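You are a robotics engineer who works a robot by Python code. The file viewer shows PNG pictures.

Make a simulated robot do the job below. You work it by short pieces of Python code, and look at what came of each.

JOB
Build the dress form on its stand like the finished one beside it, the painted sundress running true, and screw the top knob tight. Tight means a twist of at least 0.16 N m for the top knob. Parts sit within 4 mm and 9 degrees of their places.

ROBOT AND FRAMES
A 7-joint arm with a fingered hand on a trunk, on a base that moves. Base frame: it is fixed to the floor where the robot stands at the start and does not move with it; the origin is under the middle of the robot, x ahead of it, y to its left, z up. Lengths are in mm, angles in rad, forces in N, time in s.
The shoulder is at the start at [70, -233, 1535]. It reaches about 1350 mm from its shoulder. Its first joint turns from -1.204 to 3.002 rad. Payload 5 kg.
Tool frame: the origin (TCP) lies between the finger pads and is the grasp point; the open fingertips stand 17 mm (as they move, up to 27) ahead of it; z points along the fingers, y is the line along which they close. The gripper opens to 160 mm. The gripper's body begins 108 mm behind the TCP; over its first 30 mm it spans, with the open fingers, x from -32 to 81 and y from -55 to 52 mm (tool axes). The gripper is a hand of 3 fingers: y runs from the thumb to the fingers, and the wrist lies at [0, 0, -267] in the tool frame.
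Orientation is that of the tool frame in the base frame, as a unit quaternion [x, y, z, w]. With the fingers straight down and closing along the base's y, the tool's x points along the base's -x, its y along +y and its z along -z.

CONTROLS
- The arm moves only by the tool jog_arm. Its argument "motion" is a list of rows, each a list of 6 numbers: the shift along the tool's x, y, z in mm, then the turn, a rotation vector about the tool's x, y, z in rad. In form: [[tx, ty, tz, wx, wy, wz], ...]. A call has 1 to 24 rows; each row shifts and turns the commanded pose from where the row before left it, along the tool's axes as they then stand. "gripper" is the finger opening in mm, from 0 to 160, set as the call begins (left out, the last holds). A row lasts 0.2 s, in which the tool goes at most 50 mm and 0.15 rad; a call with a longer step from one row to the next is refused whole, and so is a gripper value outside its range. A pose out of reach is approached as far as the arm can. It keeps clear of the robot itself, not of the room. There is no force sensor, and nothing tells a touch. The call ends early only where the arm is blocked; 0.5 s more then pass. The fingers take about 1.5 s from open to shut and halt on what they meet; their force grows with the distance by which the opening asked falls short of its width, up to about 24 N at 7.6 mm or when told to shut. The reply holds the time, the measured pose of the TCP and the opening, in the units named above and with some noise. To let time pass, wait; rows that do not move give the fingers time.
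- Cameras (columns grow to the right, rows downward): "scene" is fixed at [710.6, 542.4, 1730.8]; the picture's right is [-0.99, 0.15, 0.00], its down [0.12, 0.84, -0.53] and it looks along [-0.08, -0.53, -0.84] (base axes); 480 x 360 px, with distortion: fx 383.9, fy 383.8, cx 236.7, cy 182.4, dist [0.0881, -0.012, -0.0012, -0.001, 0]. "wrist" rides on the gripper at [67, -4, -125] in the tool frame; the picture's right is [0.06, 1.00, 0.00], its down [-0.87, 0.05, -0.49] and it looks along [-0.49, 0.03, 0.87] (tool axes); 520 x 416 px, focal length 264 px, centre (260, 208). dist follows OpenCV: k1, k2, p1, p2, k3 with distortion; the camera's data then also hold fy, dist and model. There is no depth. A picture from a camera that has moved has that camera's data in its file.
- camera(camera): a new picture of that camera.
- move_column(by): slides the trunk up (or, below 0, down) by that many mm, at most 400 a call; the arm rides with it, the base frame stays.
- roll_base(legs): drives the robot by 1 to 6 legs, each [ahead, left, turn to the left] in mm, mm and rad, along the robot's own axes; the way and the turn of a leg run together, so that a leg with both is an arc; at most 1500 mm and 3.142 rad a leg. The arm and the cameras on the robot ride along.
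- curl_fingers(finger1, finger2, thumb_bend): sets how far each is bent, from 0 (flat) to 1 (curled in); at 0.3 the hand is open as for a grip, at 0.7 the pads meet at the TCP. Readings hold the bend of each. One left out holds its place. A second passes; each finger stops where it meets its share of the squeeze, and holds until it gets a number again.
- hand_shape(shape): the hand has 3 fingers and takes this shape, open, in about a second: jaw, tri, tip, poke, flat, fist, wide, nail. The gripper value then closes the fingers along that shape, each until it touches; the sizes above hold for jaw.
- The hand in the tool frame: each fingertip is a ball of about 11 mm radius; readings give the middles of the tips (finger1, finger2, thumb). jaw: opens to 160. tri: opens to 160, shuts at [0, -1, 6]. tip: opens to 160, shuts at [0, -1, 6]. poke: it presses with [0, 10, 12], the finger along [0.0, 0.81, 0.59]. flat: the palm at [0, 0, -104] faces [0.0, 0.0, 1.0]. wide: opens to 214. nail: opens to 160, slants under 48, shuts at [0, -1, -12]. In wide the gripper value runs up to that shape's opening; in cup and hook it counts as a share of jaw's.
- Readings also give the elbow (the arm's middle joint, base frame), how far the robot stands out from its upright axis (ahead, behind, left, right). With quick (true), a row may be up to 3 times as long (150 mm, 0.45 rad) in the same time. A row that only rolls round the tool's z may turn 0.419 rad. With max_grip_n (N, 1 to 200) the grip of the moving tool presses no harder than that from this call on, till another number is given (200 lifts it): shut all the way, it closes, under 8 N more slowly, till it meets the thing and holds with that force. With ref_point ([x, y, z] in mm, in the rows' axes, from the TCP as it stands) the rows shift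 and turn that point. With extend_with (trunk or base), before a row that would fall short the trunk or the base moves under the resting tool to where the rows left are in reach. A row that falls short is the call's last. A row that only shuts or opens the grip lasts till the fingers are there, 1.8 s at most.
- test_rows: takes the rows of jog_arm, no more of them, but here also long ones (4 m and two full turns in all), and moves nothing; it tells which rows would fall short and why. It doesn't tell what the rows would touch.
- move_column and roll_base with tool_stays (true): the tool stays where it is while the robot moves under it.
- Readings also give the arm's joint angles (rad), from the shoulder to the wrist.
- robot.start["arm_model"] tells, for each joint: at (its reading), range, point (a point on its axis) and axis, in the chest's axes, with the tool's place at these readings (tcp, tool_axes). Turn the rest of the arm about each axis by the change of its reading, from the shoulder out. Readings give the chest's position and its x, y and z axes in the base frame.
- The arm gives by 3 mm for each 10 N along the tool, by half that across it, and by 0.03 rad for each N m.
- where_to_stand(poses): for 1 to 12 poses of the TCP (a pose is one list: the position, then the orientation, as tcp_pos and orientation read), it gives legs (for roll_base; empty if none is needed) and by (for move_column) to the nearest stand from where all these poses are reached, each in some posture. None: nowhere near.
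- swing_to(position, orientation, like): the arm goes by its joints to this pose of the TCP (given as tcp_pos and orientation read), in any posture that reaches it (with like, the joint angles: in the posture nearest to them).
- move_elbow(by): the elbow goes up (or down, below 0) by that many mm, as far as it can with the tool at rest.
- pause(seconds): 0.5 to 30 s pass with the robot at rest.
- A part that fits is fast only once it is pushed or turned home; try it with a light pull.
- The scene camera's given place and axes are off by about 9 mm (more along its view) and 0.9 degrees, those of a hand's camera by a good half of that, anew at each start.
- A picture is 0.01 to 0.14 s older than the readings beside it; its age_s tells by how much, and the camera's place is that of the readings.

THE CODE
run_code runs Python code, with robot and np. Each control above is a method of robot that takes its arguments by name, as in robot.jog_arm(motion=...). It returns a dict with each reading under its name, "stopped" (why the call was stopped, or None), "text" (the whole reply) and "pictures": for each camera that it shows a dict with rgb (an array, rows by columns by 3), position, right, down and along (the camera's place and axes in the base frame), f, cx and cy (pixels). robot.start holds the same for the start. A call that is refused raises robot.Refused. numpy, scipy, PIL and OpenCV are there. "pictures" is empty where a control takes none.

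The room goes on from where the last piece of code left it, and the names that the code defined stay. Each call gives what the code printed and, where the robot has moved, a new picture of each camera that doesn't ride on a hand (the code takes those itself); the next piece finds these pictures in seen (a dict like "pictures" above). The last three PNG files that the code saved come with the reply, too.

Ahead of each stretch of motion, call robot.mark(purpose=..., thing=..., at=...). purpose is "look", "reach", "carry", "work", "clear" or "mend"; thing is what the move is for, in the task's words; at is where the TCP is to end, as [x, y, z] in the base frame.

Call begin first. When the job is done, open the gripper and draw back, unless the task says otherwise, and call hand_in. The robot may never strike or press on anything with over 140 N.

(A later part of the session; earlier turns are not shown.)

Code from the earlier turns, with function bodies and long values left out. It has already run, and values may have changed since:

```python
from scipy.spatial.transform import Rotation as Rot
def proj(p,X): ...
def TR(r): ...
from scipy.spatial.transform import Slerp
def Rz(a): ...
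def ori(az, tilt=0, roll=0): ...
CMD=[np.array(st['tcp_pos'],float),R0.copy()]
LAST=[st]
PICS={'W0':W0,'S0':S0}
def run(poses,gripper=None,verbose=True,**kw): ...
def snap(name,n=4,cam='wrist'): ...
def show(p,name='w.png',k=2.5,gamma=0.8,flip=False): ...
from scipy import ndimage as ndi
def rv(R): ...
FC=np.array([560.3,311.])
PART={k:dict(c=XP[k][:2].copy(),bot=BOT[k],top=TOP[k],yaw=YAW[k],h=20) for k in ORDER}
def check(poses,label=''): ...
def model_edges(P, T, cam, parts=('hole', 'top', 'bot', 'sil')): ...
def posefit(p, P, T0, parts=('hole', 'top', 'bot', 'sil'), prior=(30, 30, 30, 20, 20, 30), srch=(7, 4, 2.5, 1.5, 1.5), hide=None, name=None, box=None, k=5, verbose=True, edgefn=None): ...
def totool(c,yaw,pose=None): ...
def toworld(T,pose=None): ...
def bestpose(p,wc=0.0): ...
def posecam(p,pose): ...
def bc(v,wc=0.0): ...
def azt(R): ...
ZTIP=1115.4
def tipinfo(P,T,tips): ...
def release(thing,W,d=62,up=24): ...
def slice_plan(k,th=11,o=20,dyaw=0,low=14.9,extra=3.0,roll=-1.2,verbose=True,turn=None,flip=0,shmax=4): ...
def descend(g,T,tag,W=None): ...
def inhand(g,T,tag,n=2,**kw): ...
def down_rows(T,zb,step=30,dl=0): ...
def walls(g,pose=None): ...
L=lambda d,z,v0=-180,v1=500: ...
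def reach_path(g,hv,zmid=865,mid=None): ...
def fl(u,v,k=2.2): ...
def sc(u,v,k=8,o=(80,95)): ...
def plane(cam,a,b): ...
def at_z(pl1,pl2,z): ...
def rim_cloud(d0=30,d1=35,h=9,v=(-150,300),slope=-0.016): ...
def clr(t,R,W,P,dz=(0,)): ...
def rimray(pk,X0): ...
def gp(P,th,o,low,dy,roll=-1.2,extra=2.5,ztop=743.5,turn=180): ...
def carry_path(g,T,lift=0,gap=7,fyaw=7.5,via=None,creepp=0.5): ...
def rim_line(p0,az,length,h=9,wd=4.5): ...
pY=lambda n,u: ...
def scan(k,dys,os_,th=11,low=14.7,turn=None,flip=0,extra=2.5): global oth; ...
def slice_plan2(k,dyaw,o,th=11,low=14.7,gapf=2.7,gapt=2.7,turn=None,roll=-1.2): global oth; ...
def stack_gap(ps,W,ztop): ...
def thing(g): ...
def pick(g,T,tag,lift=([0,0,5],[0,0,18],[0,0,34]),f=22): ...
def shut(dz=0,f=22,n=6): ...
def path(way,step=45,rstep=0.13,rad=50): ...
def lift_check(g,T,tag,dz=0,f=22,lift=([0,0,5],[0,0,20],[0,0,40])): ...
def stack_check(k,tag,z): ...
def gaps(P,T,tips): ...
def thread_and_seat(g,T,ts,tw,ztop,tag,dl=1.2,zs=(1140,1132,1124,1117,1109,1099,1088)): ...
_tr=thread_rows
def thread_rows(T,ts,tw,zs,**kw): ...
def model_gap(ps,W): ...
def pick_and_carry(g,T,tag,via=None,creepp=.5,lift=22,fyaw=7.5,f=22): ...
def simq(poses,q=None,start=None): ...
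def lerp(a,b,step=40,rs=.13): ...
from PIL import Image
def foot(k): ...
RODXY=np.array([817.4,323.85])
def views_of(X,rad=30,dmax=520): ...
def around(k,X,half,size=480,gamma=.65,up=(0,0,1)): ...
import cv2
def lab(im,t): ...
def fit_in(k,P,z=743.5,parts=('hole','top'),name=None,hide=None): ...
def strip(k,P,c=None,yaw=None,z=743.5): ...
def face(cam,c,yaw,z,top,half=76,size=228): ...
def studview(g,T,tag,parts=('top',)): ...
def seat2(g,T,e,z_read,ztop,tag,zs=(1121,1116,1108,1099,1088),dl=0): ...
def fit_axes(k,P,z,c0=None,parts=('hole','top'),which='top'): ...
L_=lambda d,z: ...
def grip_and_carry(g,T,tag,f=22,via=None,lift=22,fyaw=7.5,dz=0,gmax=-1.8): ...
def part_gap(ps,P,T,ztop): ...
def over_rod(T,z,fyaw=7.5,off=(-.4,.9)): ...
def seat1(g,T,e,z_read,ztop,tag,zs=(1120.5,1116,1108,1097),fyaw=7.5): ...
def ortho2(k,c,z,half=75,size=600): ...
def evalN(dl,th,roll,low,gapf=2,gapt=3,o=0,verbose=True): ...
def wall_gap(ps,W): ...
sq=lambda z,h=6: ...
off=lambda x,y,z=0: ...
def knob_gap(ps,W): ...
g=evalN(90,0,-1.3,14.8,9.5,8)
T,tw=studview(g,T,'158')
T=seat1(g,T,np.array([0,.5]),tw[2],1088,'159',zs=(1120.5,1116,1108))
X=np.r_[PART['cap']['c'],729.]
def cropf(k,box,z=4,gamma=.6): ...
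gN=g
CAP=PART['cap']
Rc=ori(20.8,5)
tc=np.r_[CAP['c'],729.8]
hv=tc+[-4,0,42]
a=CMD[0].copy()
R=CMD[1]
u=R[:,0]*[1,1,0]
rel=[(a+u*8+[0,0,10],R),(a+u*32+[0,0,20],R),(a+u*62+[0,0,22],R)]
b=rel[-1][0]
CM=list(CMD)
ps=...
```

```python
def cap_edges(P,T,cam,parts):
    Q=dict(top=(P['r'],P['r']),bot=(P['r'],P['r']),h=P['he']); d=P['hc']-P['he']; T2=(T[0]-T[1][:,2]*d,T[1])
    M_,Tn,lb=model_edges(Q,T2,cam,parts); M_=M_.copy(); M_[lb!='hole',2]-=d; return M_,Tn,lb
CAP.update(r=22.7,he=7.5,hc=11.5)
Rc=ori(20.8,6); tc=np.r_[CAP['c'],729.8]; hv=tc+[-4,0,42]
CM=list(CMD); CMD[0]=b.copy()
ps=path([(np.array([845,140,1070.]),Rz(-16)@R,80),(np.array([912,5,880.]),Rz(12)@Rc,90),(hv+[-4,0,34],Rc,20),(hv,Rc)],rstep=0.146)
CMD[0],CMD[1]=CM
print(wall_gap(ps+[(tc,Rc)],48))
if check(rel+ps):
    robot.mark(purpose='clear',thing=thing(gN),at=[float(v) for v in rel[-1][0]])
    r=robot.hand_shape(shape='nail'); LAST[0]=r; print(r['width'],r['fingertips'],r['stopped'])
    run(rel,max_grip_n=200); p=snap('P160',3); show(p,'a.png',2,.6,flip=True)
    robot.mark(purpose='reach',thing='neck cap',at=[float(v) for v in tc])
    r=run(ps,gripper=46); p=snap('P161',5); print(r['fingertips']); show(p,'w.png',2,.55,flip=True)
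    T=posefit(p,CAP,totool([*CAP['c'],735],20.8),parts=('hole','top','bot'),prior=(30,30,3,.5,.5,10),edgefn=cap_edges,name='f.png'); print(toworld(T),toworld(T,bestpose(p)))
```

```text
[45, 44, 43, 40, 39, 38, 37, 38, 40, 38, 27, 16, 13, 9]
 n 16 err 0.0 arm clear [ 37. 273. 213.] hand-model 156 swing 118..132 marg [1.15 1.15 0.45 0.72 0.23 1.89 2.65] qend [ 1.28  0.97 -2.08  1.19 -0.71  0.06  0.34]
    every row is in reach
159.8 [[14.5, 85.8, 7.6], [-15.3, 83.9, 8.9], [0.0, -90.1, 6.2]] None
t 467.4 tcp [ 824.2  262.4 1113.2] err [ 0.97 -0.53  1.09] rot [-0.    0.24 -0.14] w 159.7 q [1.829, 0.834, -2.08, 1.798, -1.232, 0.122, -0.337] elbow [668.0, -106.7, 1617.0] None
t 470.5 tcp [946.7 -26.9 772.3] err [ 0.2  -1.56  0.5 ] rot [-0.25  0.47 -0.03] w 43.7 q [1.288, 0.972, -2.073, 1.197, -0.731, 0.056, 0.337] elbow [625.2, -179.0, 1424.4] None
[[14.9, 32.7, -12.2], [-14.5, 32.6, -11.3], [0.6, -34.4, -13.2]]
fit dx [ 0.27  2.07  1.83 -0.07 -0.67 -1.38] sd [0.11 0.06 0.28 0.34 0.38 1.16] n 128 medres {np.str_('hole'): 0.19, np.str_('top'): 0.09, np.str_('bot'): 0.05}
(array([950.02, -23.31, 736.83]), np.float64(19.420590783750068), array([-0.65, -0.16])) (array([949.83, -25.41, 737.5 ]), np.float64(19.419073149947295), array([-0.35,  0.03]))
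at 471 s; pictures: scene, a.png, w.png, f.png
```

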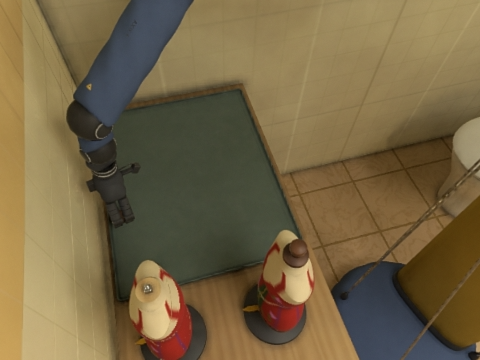

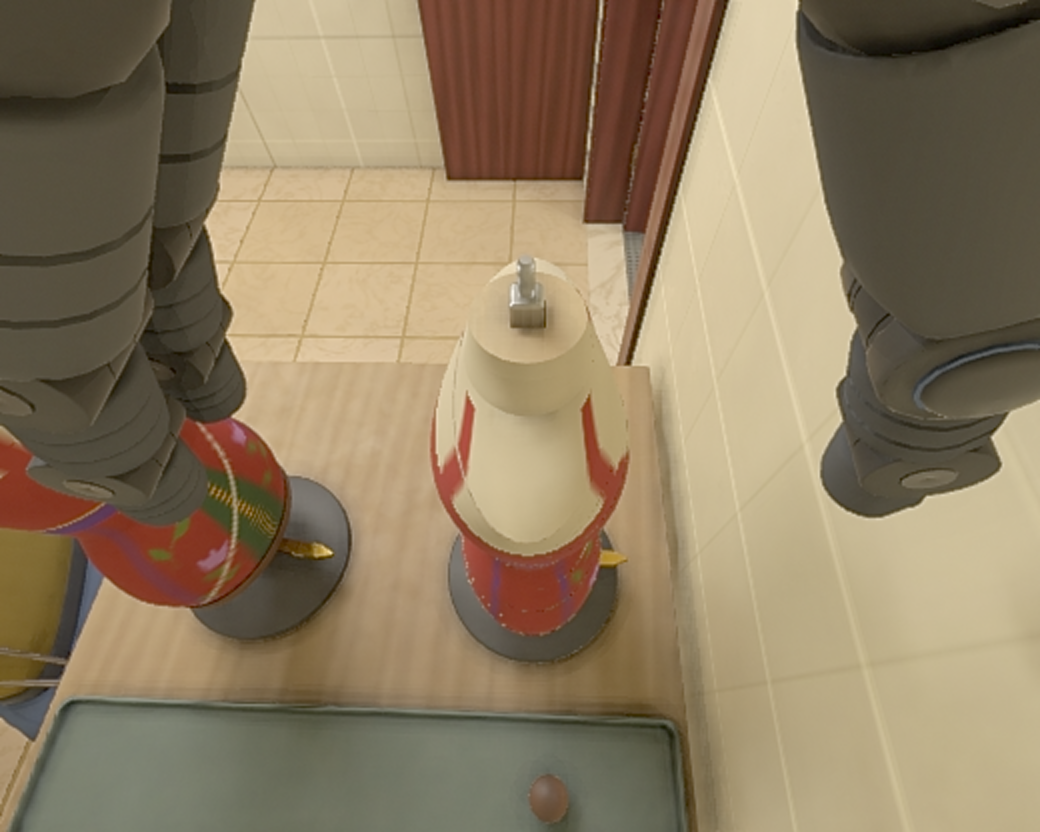

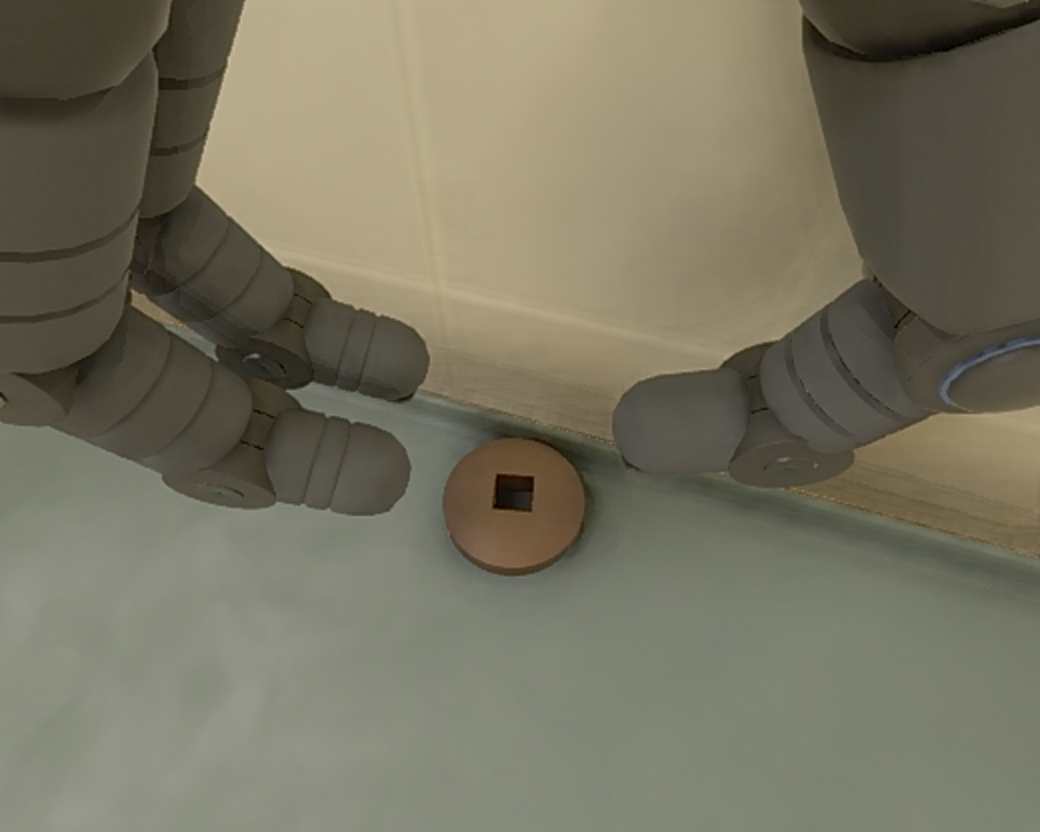

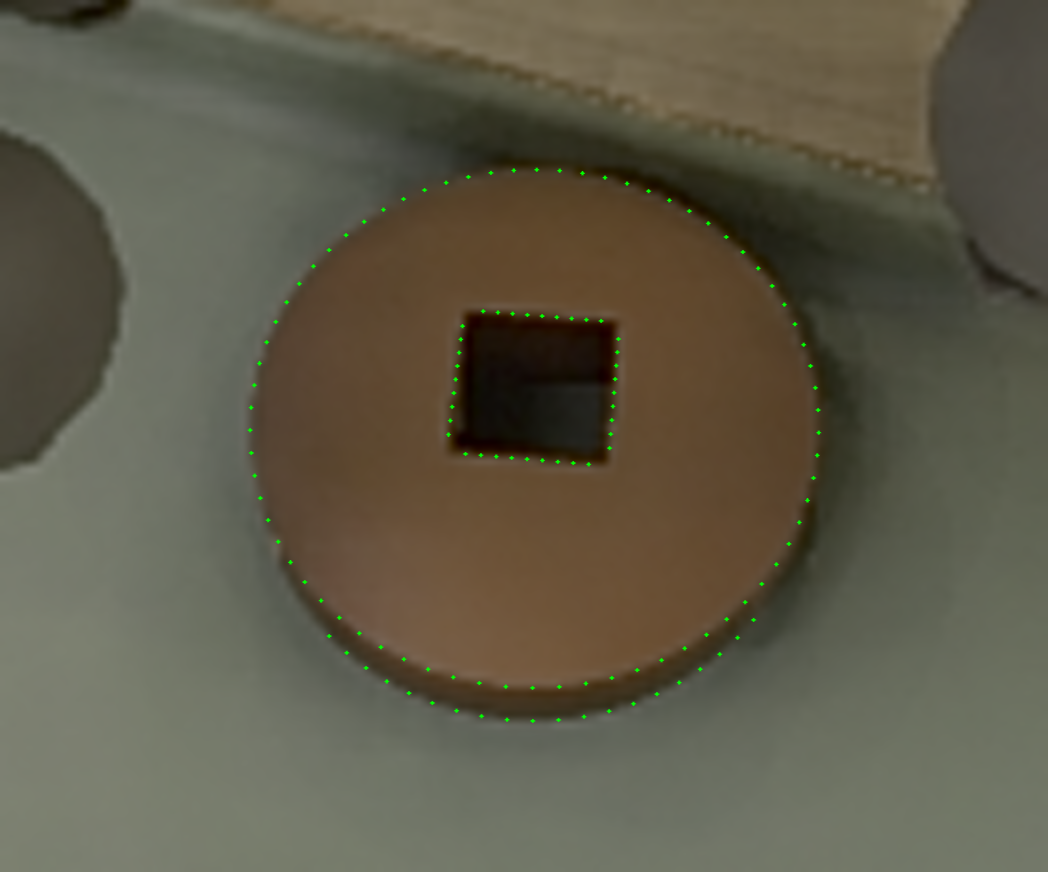

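```python
for r_,he,hc in((23,7.5,11.5),(23,7,12),(23,7.5,12),(23,8,12)):
    Q=dict(CAP,r=r_,he=he,hc=hc); Tq=posefit(p,Q,totool([950,-23.3,735],20),parts=('hole','top','bot'),prior=(30,30,5,.3,.3,10),edgefn=cap_edges,srch=(4,2,1.5,1.2)); c_,y_,_=toworld(Tq,bestpose(p)); print(r_,he,hc,c_,c_[2]-hc,y_)
CAP.update(r=23,he=7.5,hc=12)
T=posefit(p,CAP,totool([950,-23.3,735],20),parts=('hole','top','bot'),prior=(30,30,5,.3,.3,10),edgefn=cap_edges,srch=(4,2,1.5,1.2)); cC,yC,_=toworld(T); print(cC,yC)
R=ori(20.3,6); t=np.r_[cC[:2],730.0]-(R@np.array([0,.3,2.]))*[1,1,0]; a=CMD[0].copy(); sl=Slerp([0,1],Rot.from_matrix([CMD[1],R]))
ps=[(np.r_[a[:2]+(t-a)[:2]*s,t[2]+(a[2]-t[2])*u],sl(s).as_matrix()) for s,u in((.5,.88),(.95,.62),(1,.3),(1,.08),(1,0))]
r=run(ps); p=snap('P162',5); show(p,'w.png',2,.5,flip=True)
T=posefit(p,CAP,totool(cC,yC),parts=('hole','top','bot'),prior=(30,30,5,.3,.3,10),edgefn=cap_edges,srch=(4,2,1.5,1.2),name='f.png'); print(T[0],toworld(T),toworld(T,bestpose(p)),r['fingertips'])
def nailinfo(T,tips):
    out=[]
    for i,b_ in enumerate(np.array(tips)):
        n_=b_+([0,-6.3,14.7] if i<2 else [0,6.9,16.]); qb=T[1].T@(b_-T[0]); qn=T[1].T@(n_-T[0])
        out.append('nail h%.1f gap%.1f ball gap%.1f'%(qn[2]+CAP['hc'],np.hypot(*qn[:2])-CAP['r'],np.hypot(np.hypot(*qb[:2])-CAP['r'],qb[2]+CAP['hc']-CAP['he'])-(11 if i<2 else 12)))
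    return ' | '.join(out)
print(nailinfo(T,r['fingertips']))
```

```text
fit dx [ 0.96  0.05 -0.01 -0.02 -0.52 -0.54] sd [0.11 0.05 0.27 0.25 0.37 0.95] n 128 medres {np.str_('hole'): 0.09, np.str_('top'): 0.08, np.str_('bot'): 0.06}
23 7.5 11.5 [950.69 -25.04 735.65] 724.152690501744 19.460853504381863
fit dx [ 0.94  0.05  0.47  0.03 -1.51 -0.44] sd [0.12 0.05 0.31 0.25 0.44 1.25] n 127 medres {np.str_('hole'): 0.22, np.str_('top'): 0.15, np.str_('bot'): 0.09}
23 7 12 [950.68 -25.04 736.13] 724.1282712330855 19.562824089293443
fit dx [ 1.05  0.06  0.03  0.01 -1.17 -0.49] sd [0.11 0.05 0.28 0.25 0.37 1.03] n 127 medres {np.str_('hole'): 0.15, np.str_('top'): 0.1, np.str_('bot'): 0.05}
23 7.5 12 [950.78 -24.99 735.69] 723.6857184837564 19.509470166581195
fit dx [ 1.13  0.06 -0.34 -0.   -0.88 -0.53] sd [0.12 0.05 0.28 0.25 0.37 0.93] n 127 medres {np.str_('hole'): 0.09, np.str_('top'): 0.1, np.str_('bot'): 0.1}
23 8 12 [950.84 -24.97 735.32] 723.3165174986593 19.469639720167233
fit dx [ 1.05  0.06  0.03  0.01 -1.17 -0.49] sd [0.11 0.05 0.28 0.25 0.37 1.03] n 127 medres {np.str_('hole'): 0.15, np.str_('top'): 0.1, np.str_('bot'): 0.05}
[950.97 -22.88 735.03] 19.51026710842486
t 471.8 tcp [949.2 -25.3 730.2] err [-1.68 -2.06  0.2 ] rot [-0.39  0.11 -0.13] w 43.7 q [1.236, 0.922, -2.091, 1.122, -0.672, 0.08, 0.353] elbow [628.6, -158.2, 1394.9] None
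fit dx [ 1.   -1.34  0.2   0.12 -1.1  -0.12] sd [0.1  0.05 0.2  0.25 0.29 1.2 ] n 129 medres {np.str_('hole'): 0.29, np.str_('top'): 0.14, np.str_('bot'): 0.07}
[-1.73 -1.05 -5.07] (array([952.36, -23.81, 735.23]), np.float64(19.385508100474944), array([-1.  , -0.48])) (array([951.04, -25.57, 735.3 ]), np.float64(19.340250883041275), array([-0.93, -0.28])) [[14.9, 32.7, -12.2], [-15.8, 34.0, -11.8], [-0.2, -35.6, -12.7]]
nail h3.0 gap8.7 ball gap7.0 | nail h5.2 gap9.3 ball gap8.1 | nail h3.6 gap4.7 ball gap4.7
at 472 s; pictures: scene, w.png, f.png
```

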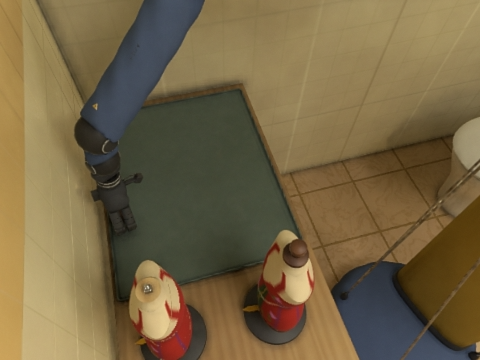

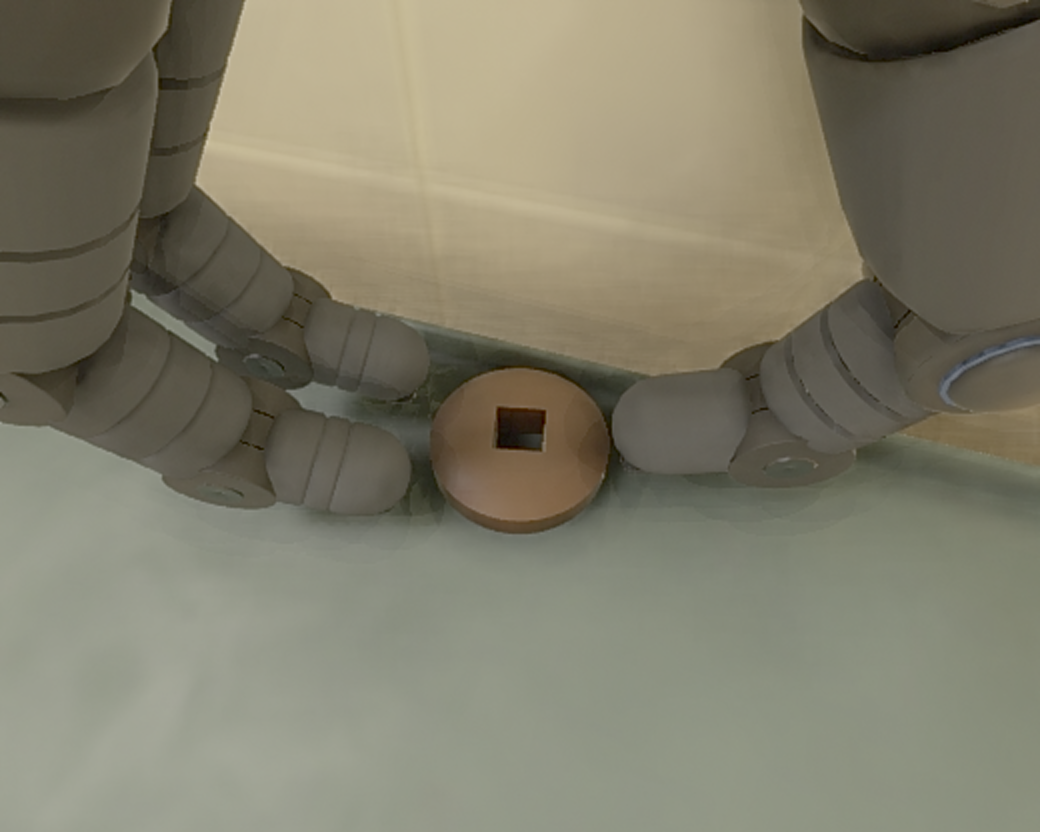

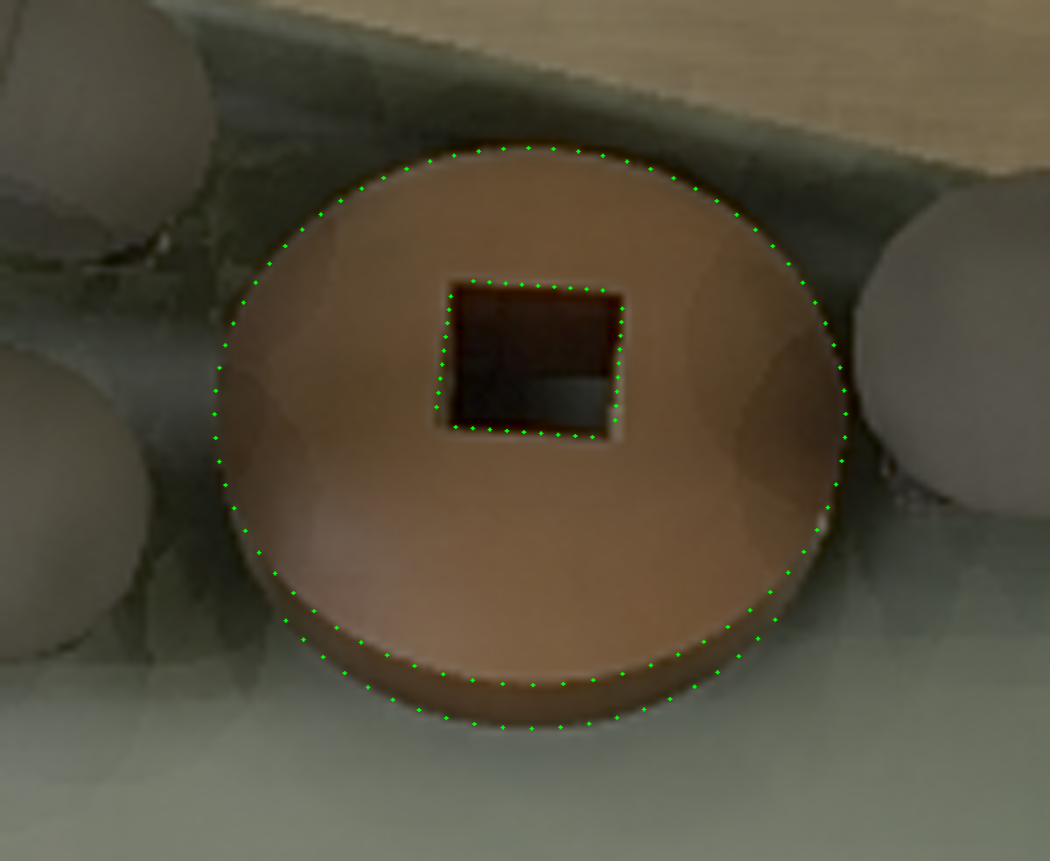

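```python
hc_=11.5; CAP['hc']=11.5
t=CMD[0]+(CMD[1]@np.array([-.8,-1.2,0]))*[1,1,0]+[0,0,-1.7]
r=run([(t,CMD[1])]*7,gripper=0,max_grip_n=6); print(r['fingertips'])
def capfit(tag,T,prior=(30,30,10,4,4,10),srch=(5,3,2,1.5,1.2),parts=('hole','top','bot')):
    p=snap('P'+tag,5); T2=posefit(p,CAP,T,parts=parts,prior=prior,edgefn=cap_edges,srch=srch,name='f.png',verbose=False); print('T',T2[0],toworld(T2,bestpose(p))); print(nailinfo(T2,p['read']['fingertips'])); return T2
T=capfit('163',(np.array([-.9,.2,-6.7]),T[1]))
```

```text
t 473.3 tcp [950.6 -27.2 728.6] err [-1.44 -3.11  0.3 ] rot [-0.37 -0.01 -0.13] w 36.2 q [1.232, 0.92, -2.091, 1.112, -0.668, 0.086, 0.349] elbow [631.1, -151.9, 1392.5] None
[[14.8, 29.3, -10.7], [-14.9, 29.0, -12.0], [0.4, -29.5, -12.0]]
T [-0.87  1.3  -7.14] (array([950.67, -25.8 , 735.89]), np.float64(20.030609260941493), array([-0.36,  0.25]))
nail h-1.1 gap3.1 ball gap0.1 | nail h3.2 gap3.1 ball gap1.9 | nail h0.2 gap0.9 ball gap-0.3
at 473 s; pictures: scene, f.png
```

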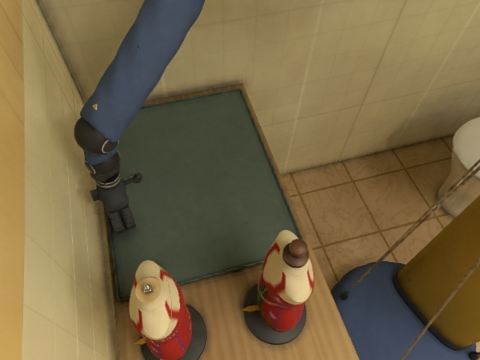

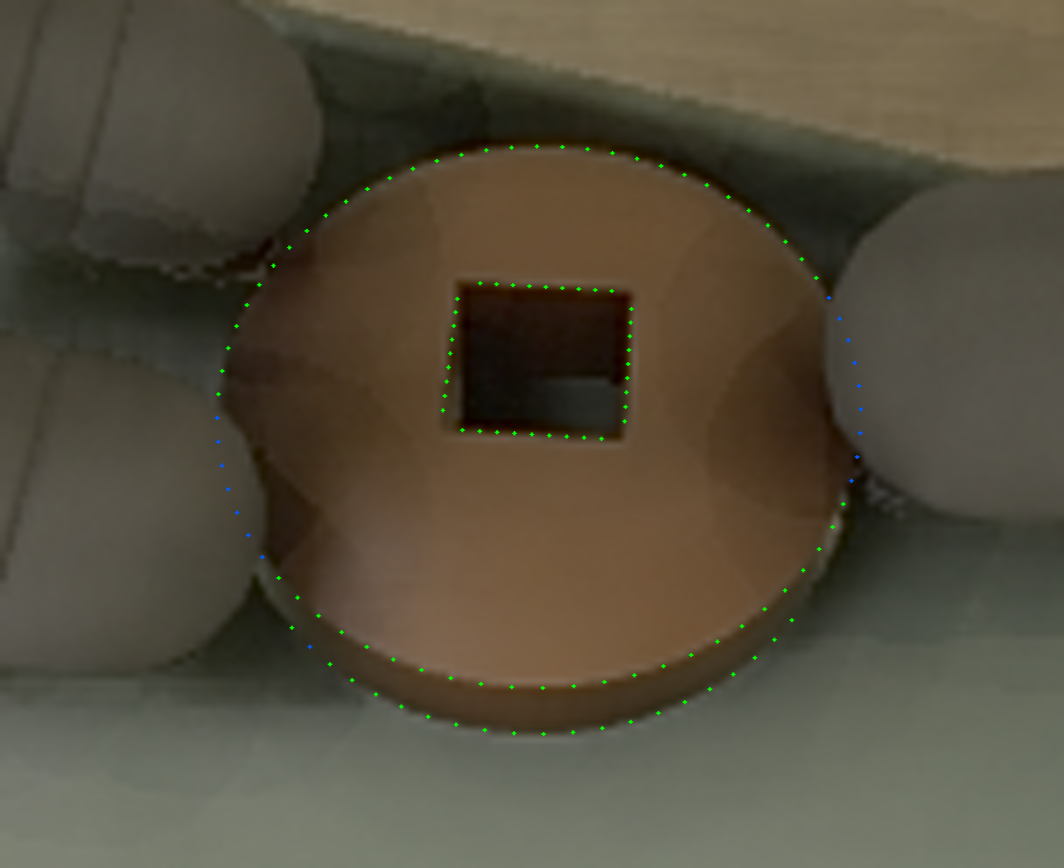

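```python
robot.mark(purpose='carry',thing='neck cap',at=[817.,324.,1130.])
a=CMD[0].copy(); r=run([(a+np.array(v),CMD[1]) for v in((0,0,4.),(0,0,12.),(-2,0,20.))]); print(r['fingertips'])
T0_=T; T=capfit('164',T); print(T[0]-T0_[0],np.degrees(rv(T[1]@T0_[1].T)))
```

```text
t 475.1 tcp [948.8 -26.1 750.2] err [-1.24 -2.01  1.9 ] rot [-0.37 -0.01 -0.13] w 36.2 q [1.262, 0.949, -2.084, 1.162, -0.698, 0.065, 0.349] elbow [627.2, -165.8, 1406.7] None
[[14.8, 29.3, -10.7], [-14.9, 29.0, -12.0], [0.4, -29.5, -12.0]]
T [-0.93  1.35 -6.93] (array([948.61, -24.55, 757.06]), np.float64(19.944358986975697), array([0.  , 0.63]))
nail h-0.9 gap3.1 ball gap0.2 | nail h3.6 gap3.1 ball gap2.2 | nail h0.3 gap0.9 ball gap-0.2
[-0.06  0.05  0.21] [0.22 0.43 0.05]
at 475 s; pictures: scene, f.png
```

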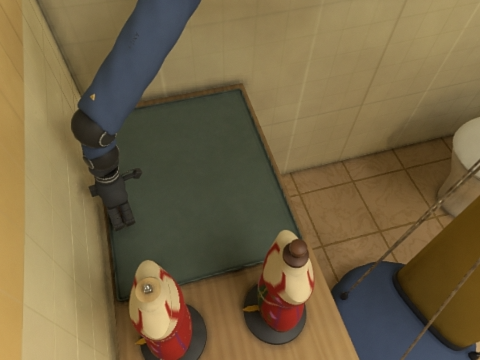

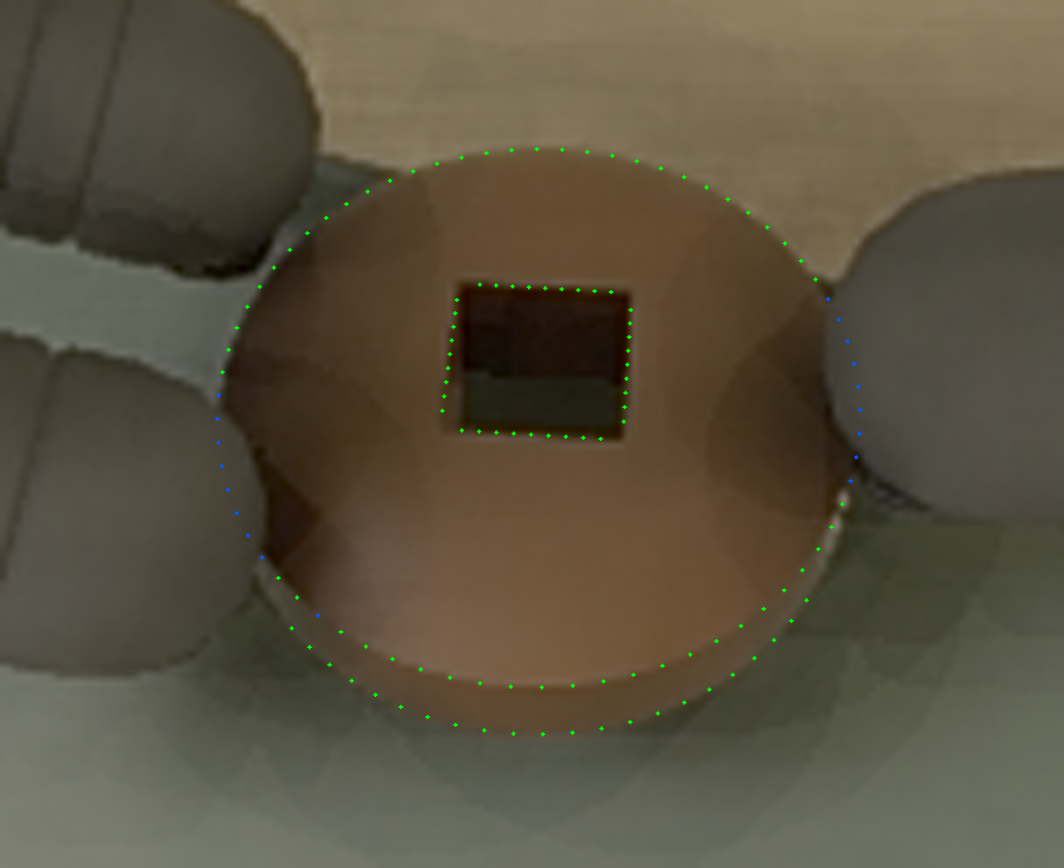

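```python
t1,R1=over_rod(T,1136,off=(-1.2,.8)); a=CMD[0].copy()
ps=path([(np.array([905,30,930.]),CMD[1],140),(np.array([842,185,1152.]),R1,110),(t1+[0,0,20],R1,40),(t1,R1)],rstep=.146)
wg=wall_gap(ps,38); print(wg,model_gap(ps,40),[stack_gap([q],40,1060) for q in ps],azt(R1))
if min(wg)>8 and check(ps):
    r=run(ps); T0_=T; T=capfit('165',T); print(T[0]-T0_[0],np.degrees(rv(T[1]@T0_[1].T))); tw=toworld(T,bestpose(PICS['P165']))[0]; print('off',tw[:2]-RODXY); show(PICS['P165'],'w.png',2,.6,flip=True)
```

```text
[14, 22, 30, 39, 46, 53, 60, 67, 74, 80, 86, 91, 94, 96, 96] 173 [(205, 271), (191, 256), (176, 241), (158, 223), (137, 203), (115, 181), (92, 157), (72, 132), (65, 107), (59, 86), (60, 69), (69, 44), (71, 18), (67, 17), (50, 13)] (np.float64(7.743991318751233), np.float64(6.112815518254177))
 n 15 err 0.0 arm clear [ 38. 271. 246.] hand-model 175 swing 109..131 marg [1.2  1.21 0.48 0.63 0.12 1.91 1.71] qend [ 1.72  0.81 -1.87  1.86 -1.32 -0.06  1.3 ]
    every row is in reach
t 479.1 tcp [ 818.   324.1 1128.8] err [ 1.81  0.76 -0.2 ] rot [-0.4   0.53  0.03] w 36.0 q [1.806, 0.777, -2.012, 1.866, -1.236, -0.019, 1.314] elbow [679.3, -71.0, 1619.6] None
T [-1.31  1.39 -6.22] (array([ 817.4 ,  325.38, 1135.55]), np.float64(8.964305495363137), array([-0.41,  0.05]))
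nail h-0.1 gap3.4 ball gap0.8 | nail h4.0 gap2.7 ball gap2.4 | nail h1.0 gap1.0 ball gap0.4
[-0.38  0.04  0.71] [-0.25 -0.7  -1.39]
off [0.   1.53]
at 479 s; pictures: scene, f.png, w.png
```

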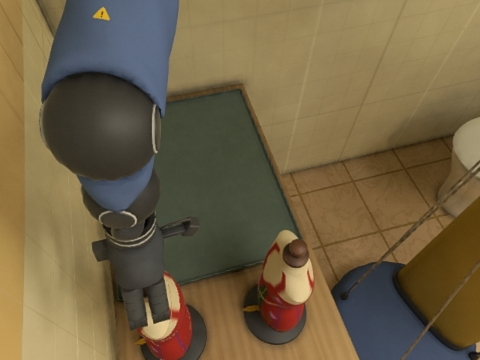

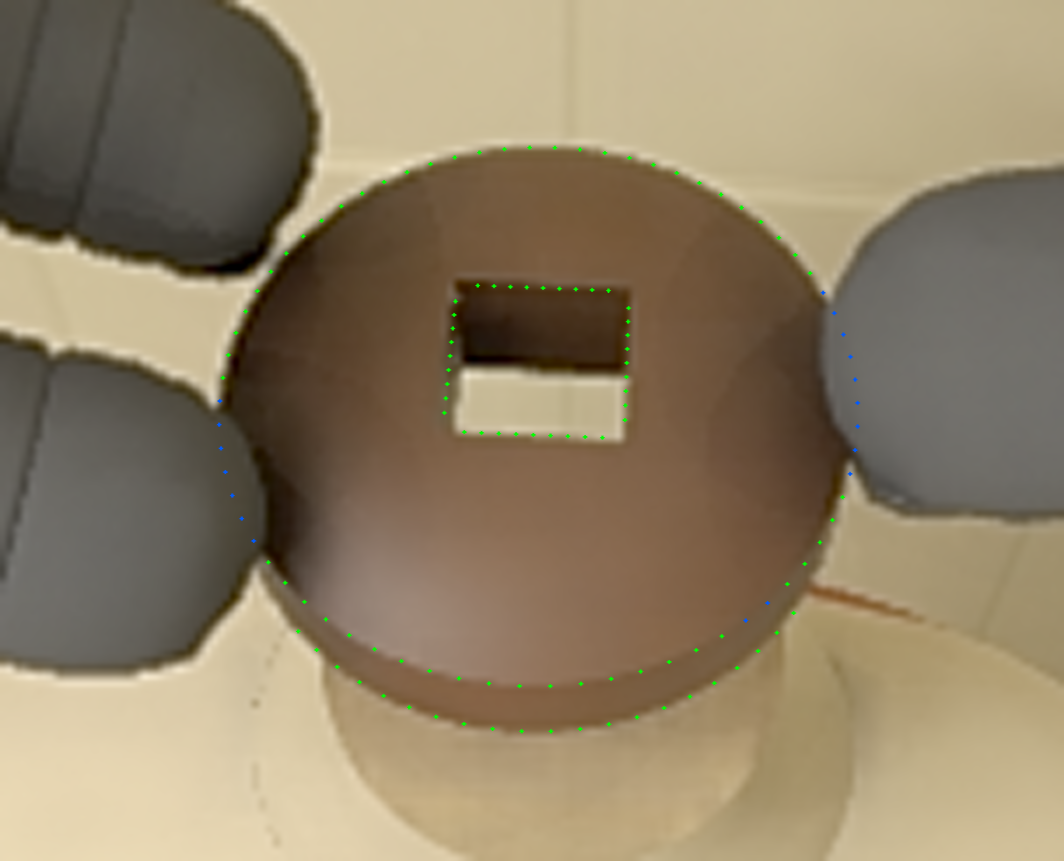

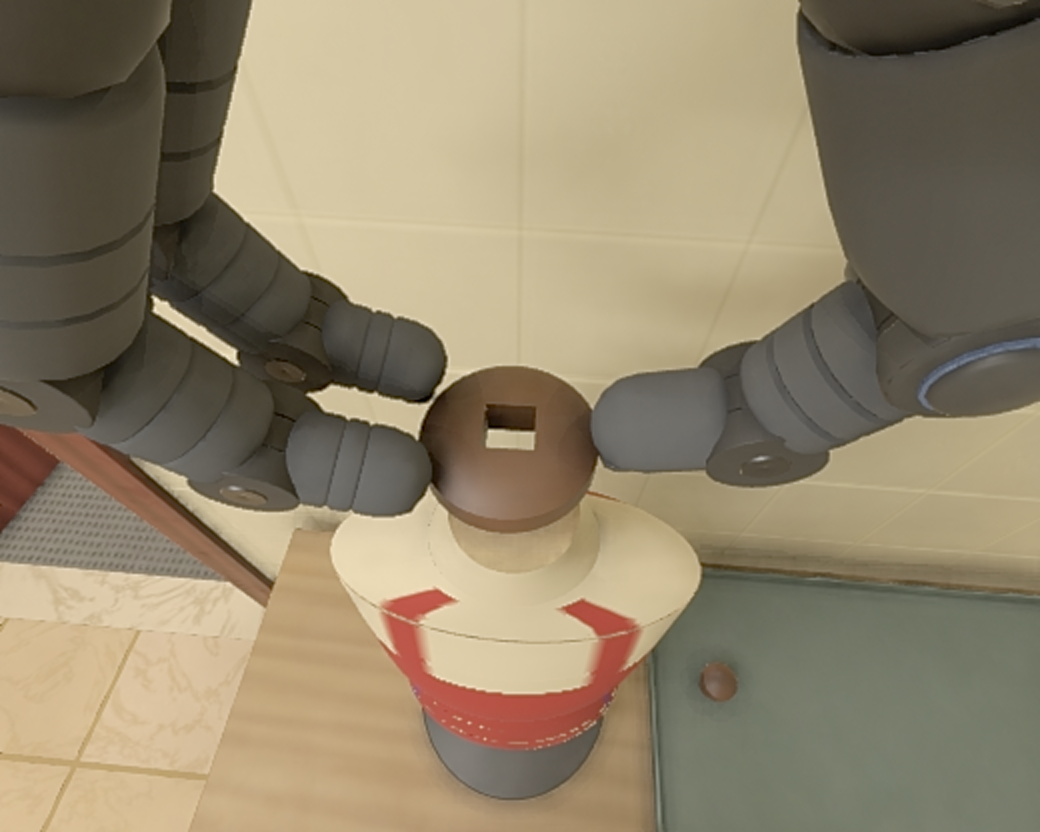

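```python
robot.mark(purpose='carry',thing='neck cap',at=[817.,324.,1094.])
m=np.r_[RODXY+[.3,1.0],tw[2]]; r=run(_tr(T,m,m,(1130,1122,1115),fyaw=7.8))
def studview2(T,tag):
    p=PICS['P'+tag]; bp=bestpose(p); c,yw,tl=toworld(T,bp); cam=posecam(p,bp)
    half=12; s=np.linspace(-half,half,720); Pp=np.stack(np.broadcast_arrays(c[0]+s[None,:],c[1]-s[:,None],ZTIP+0*s[None,:]),-1)
    uv=proj(cam,Pp.reshape(-1,3)); im=np.stack([ndi.map_coordinates(np.asarray(p['rgb'],float)[...,i],[uv[:,1],uv[:,0]],order=3) for i in range(3)],-1).reshape(720,720,3)
    im=np.ascontiguousarray(((np.clip(im,0,255)/255)**.5*255).astype(np.uint8)); cv2.circle(im,(360,360),int(2.4*30),(0,255,0),1)
    for d in range(-5,6): cv2.circle(im,(360+30*d,360),2,(255,0,0),-1); cv2.circle(im,(360,360+30*d),2,(255,0,0),-1)
    Image.fromarray(im).save('a.png'); print('read',c,round(yw,1),tl,'off',c[:2]-RODXY); return c
T=capfit('166',T,parts=('top','bot'),prior=(3,3,3,1,1,.3),srch=(2.5,1.5,1.2)); tw=studview2(T,'166')
```

```text
t 480.7 tcp [ 815.3  321.3 1108.1] err [-0.49 -1.03 -0.36] rot [-0.14 -0.03 -0.24] w 35.1 q [1.777, 0.777, -2.014, 1.855, -1.222, -0.038, 1.33] elbow [681.1, -74.9, 1606.7] None
T [-1.3   1.11 -5.76] (array([ 816.53,  321.95, 1114.16]), np.float64(7.6867682793556575), array([ 0.26, -0.93]))
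nail h0.0 gap2.5 ball gap0.2 | nail h4.1 gap2.8 ball gap2.6 | nail h1.8 gap1.3 ball gap1.1
read [ 816.53  321.95 1114.16] 7.7 [ 0.26 -0.93] off [-0.87 -1.9 ]
at 481 s; pictures: scene, f.png, a.png
```

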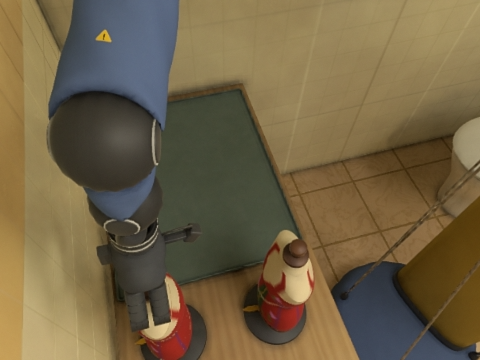

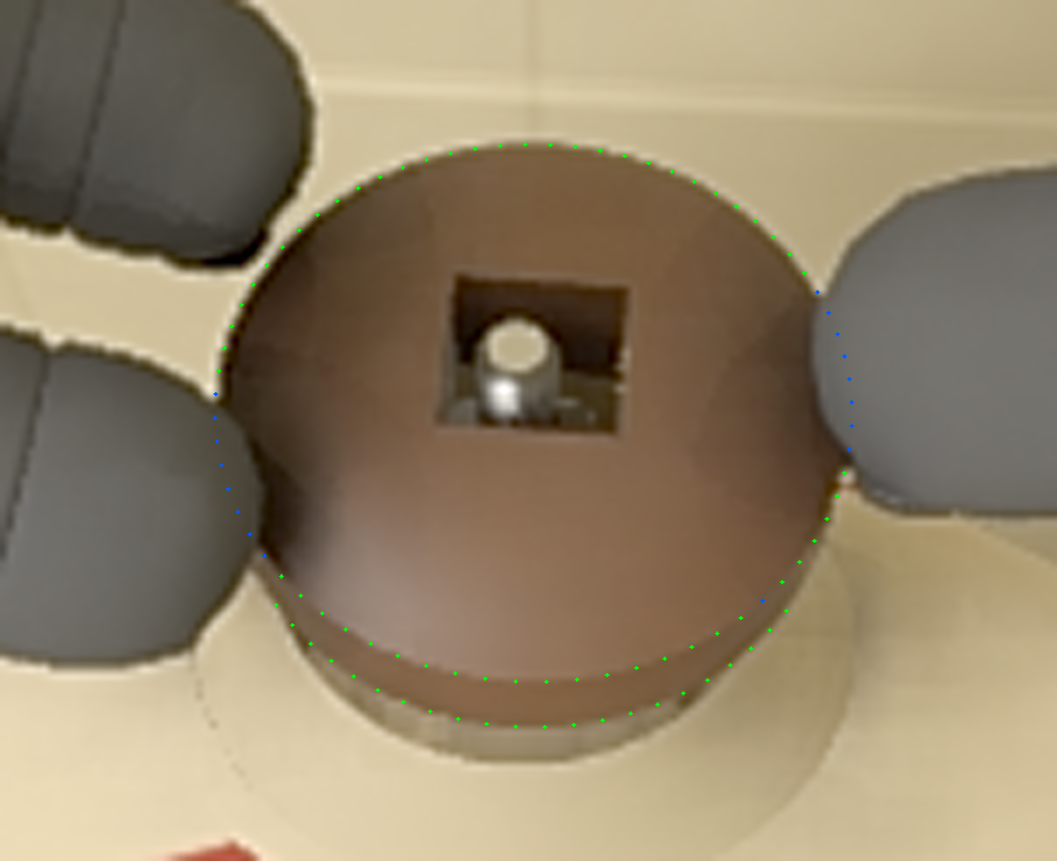

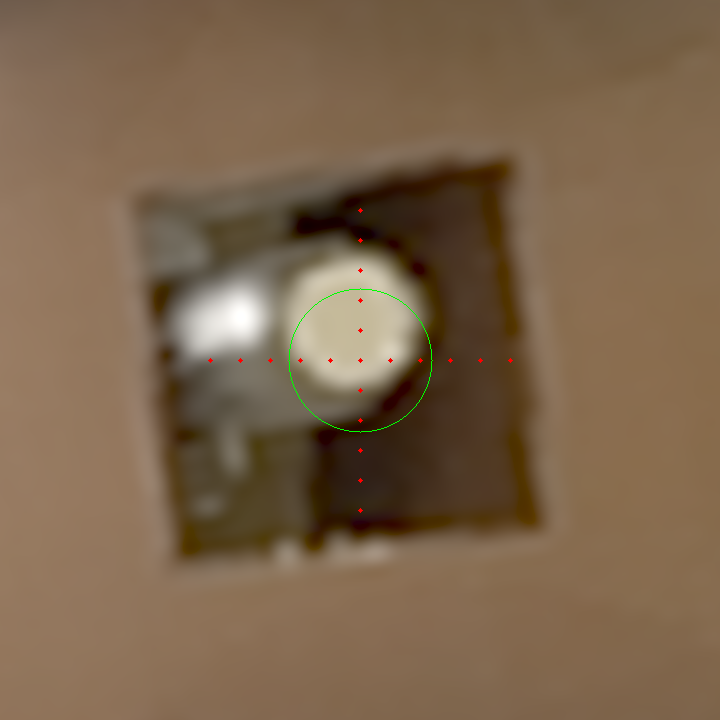

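```python
m=np.r_[RODXY+[.1,-1.3],tw[2]]; r=run(_tr(T,m,m,(1114,1112.5,1108,1103,1100.3),fyaw=9.4))
T0_=T; T=capfit('167',T,parts=('top','bot'),prior=(3,3,3,2,2,.3),srch=(4,2.5,1.5,1.2)); print(T[0]-T0_[0],np.degrees(rv(T[1]@T0_[1].T)))
```

```text
t 482.0 tcp [ 816.7  323.2 1095. ] err [ 0.95 -0.3   0.38] rot [-0.43  0.16 -0.29] w 34.8 q [1.765, 0.756, -2.033, 1.841, -1.213, -0.052, 1.309] elbow [682.6, -61.3, 1602.5] None
T [-1.38  0.84 -5.49] (array([ 817.18,  324.02, 1100.59]), np.float64(9.202881107294091), array([-0.28, -0.04]))
nail h0.3 gap2.8 ball gap0.6 | nail h4.0 gap2.3 ball gap2.3 | nail h2.2 gap1.1 ball gap1.3
[-0.08 -0.28  0.27] [-0.22 -0.43  0.03]
at 482 s; pictures: scene, f.png
```

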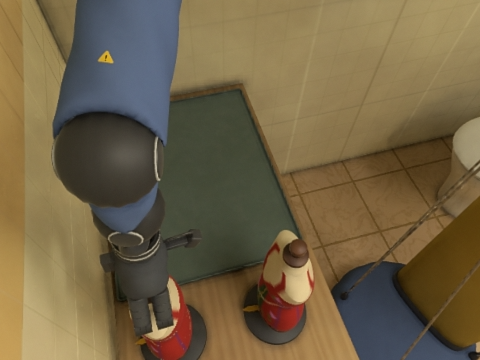

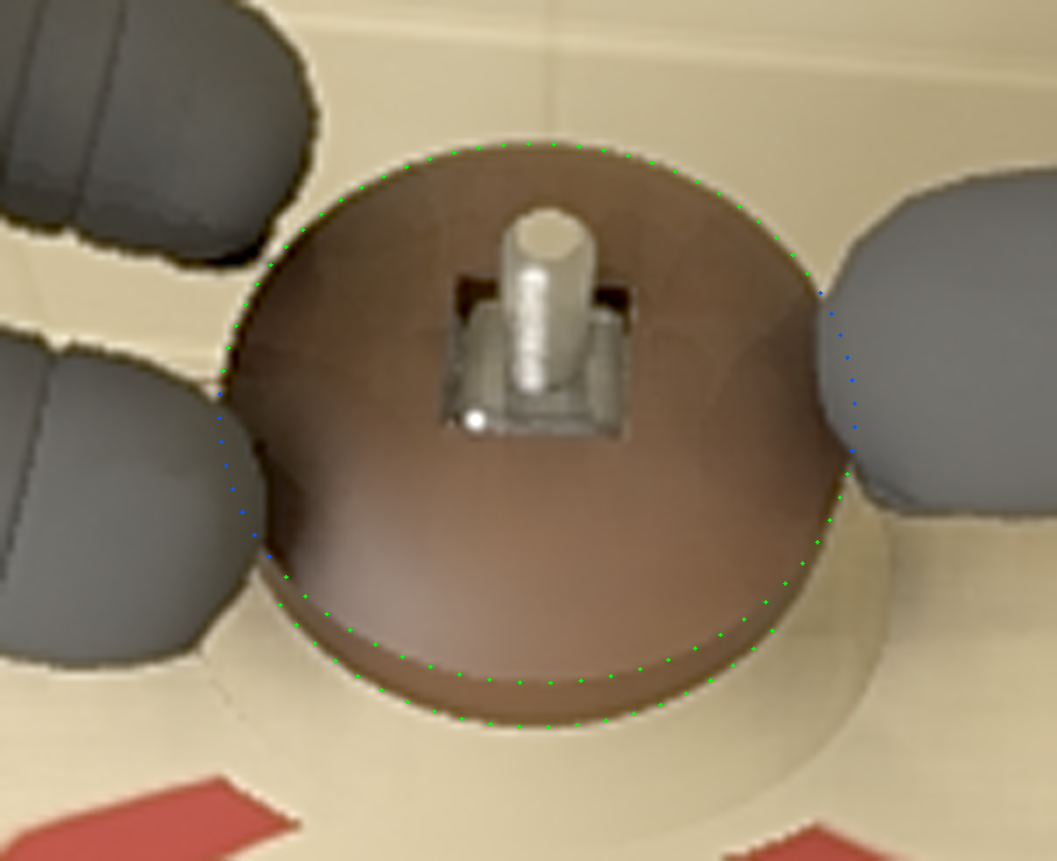

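```python
X=np.r_[PART['knob']['c'],741.]
ks=('P155','P156c','P92','P89','P10a','P87b','P150','P152')
ims=[lab(around(k,X,28,350,.55),k+' el%d'%np.degrees(np.arcsin((bc(k)['position']-X)[2]/np.linalg.norm(bc(k)['position']-X)))) for k in ks]
Image.fromarray(np.vstack([np.hstack(ims[:4]),np.hstack(ims[4:])])).save('a.png')
Image.fromarray(np.hstack([lab(around('P4',np.r_[FC,1105.],40,600),'model P4'),lab(around('S131',np.r_[FC,1115.],40,600),'model scene')])).save('b.png')
```

```text
at 482 s; pictures: a.png, b.png
```

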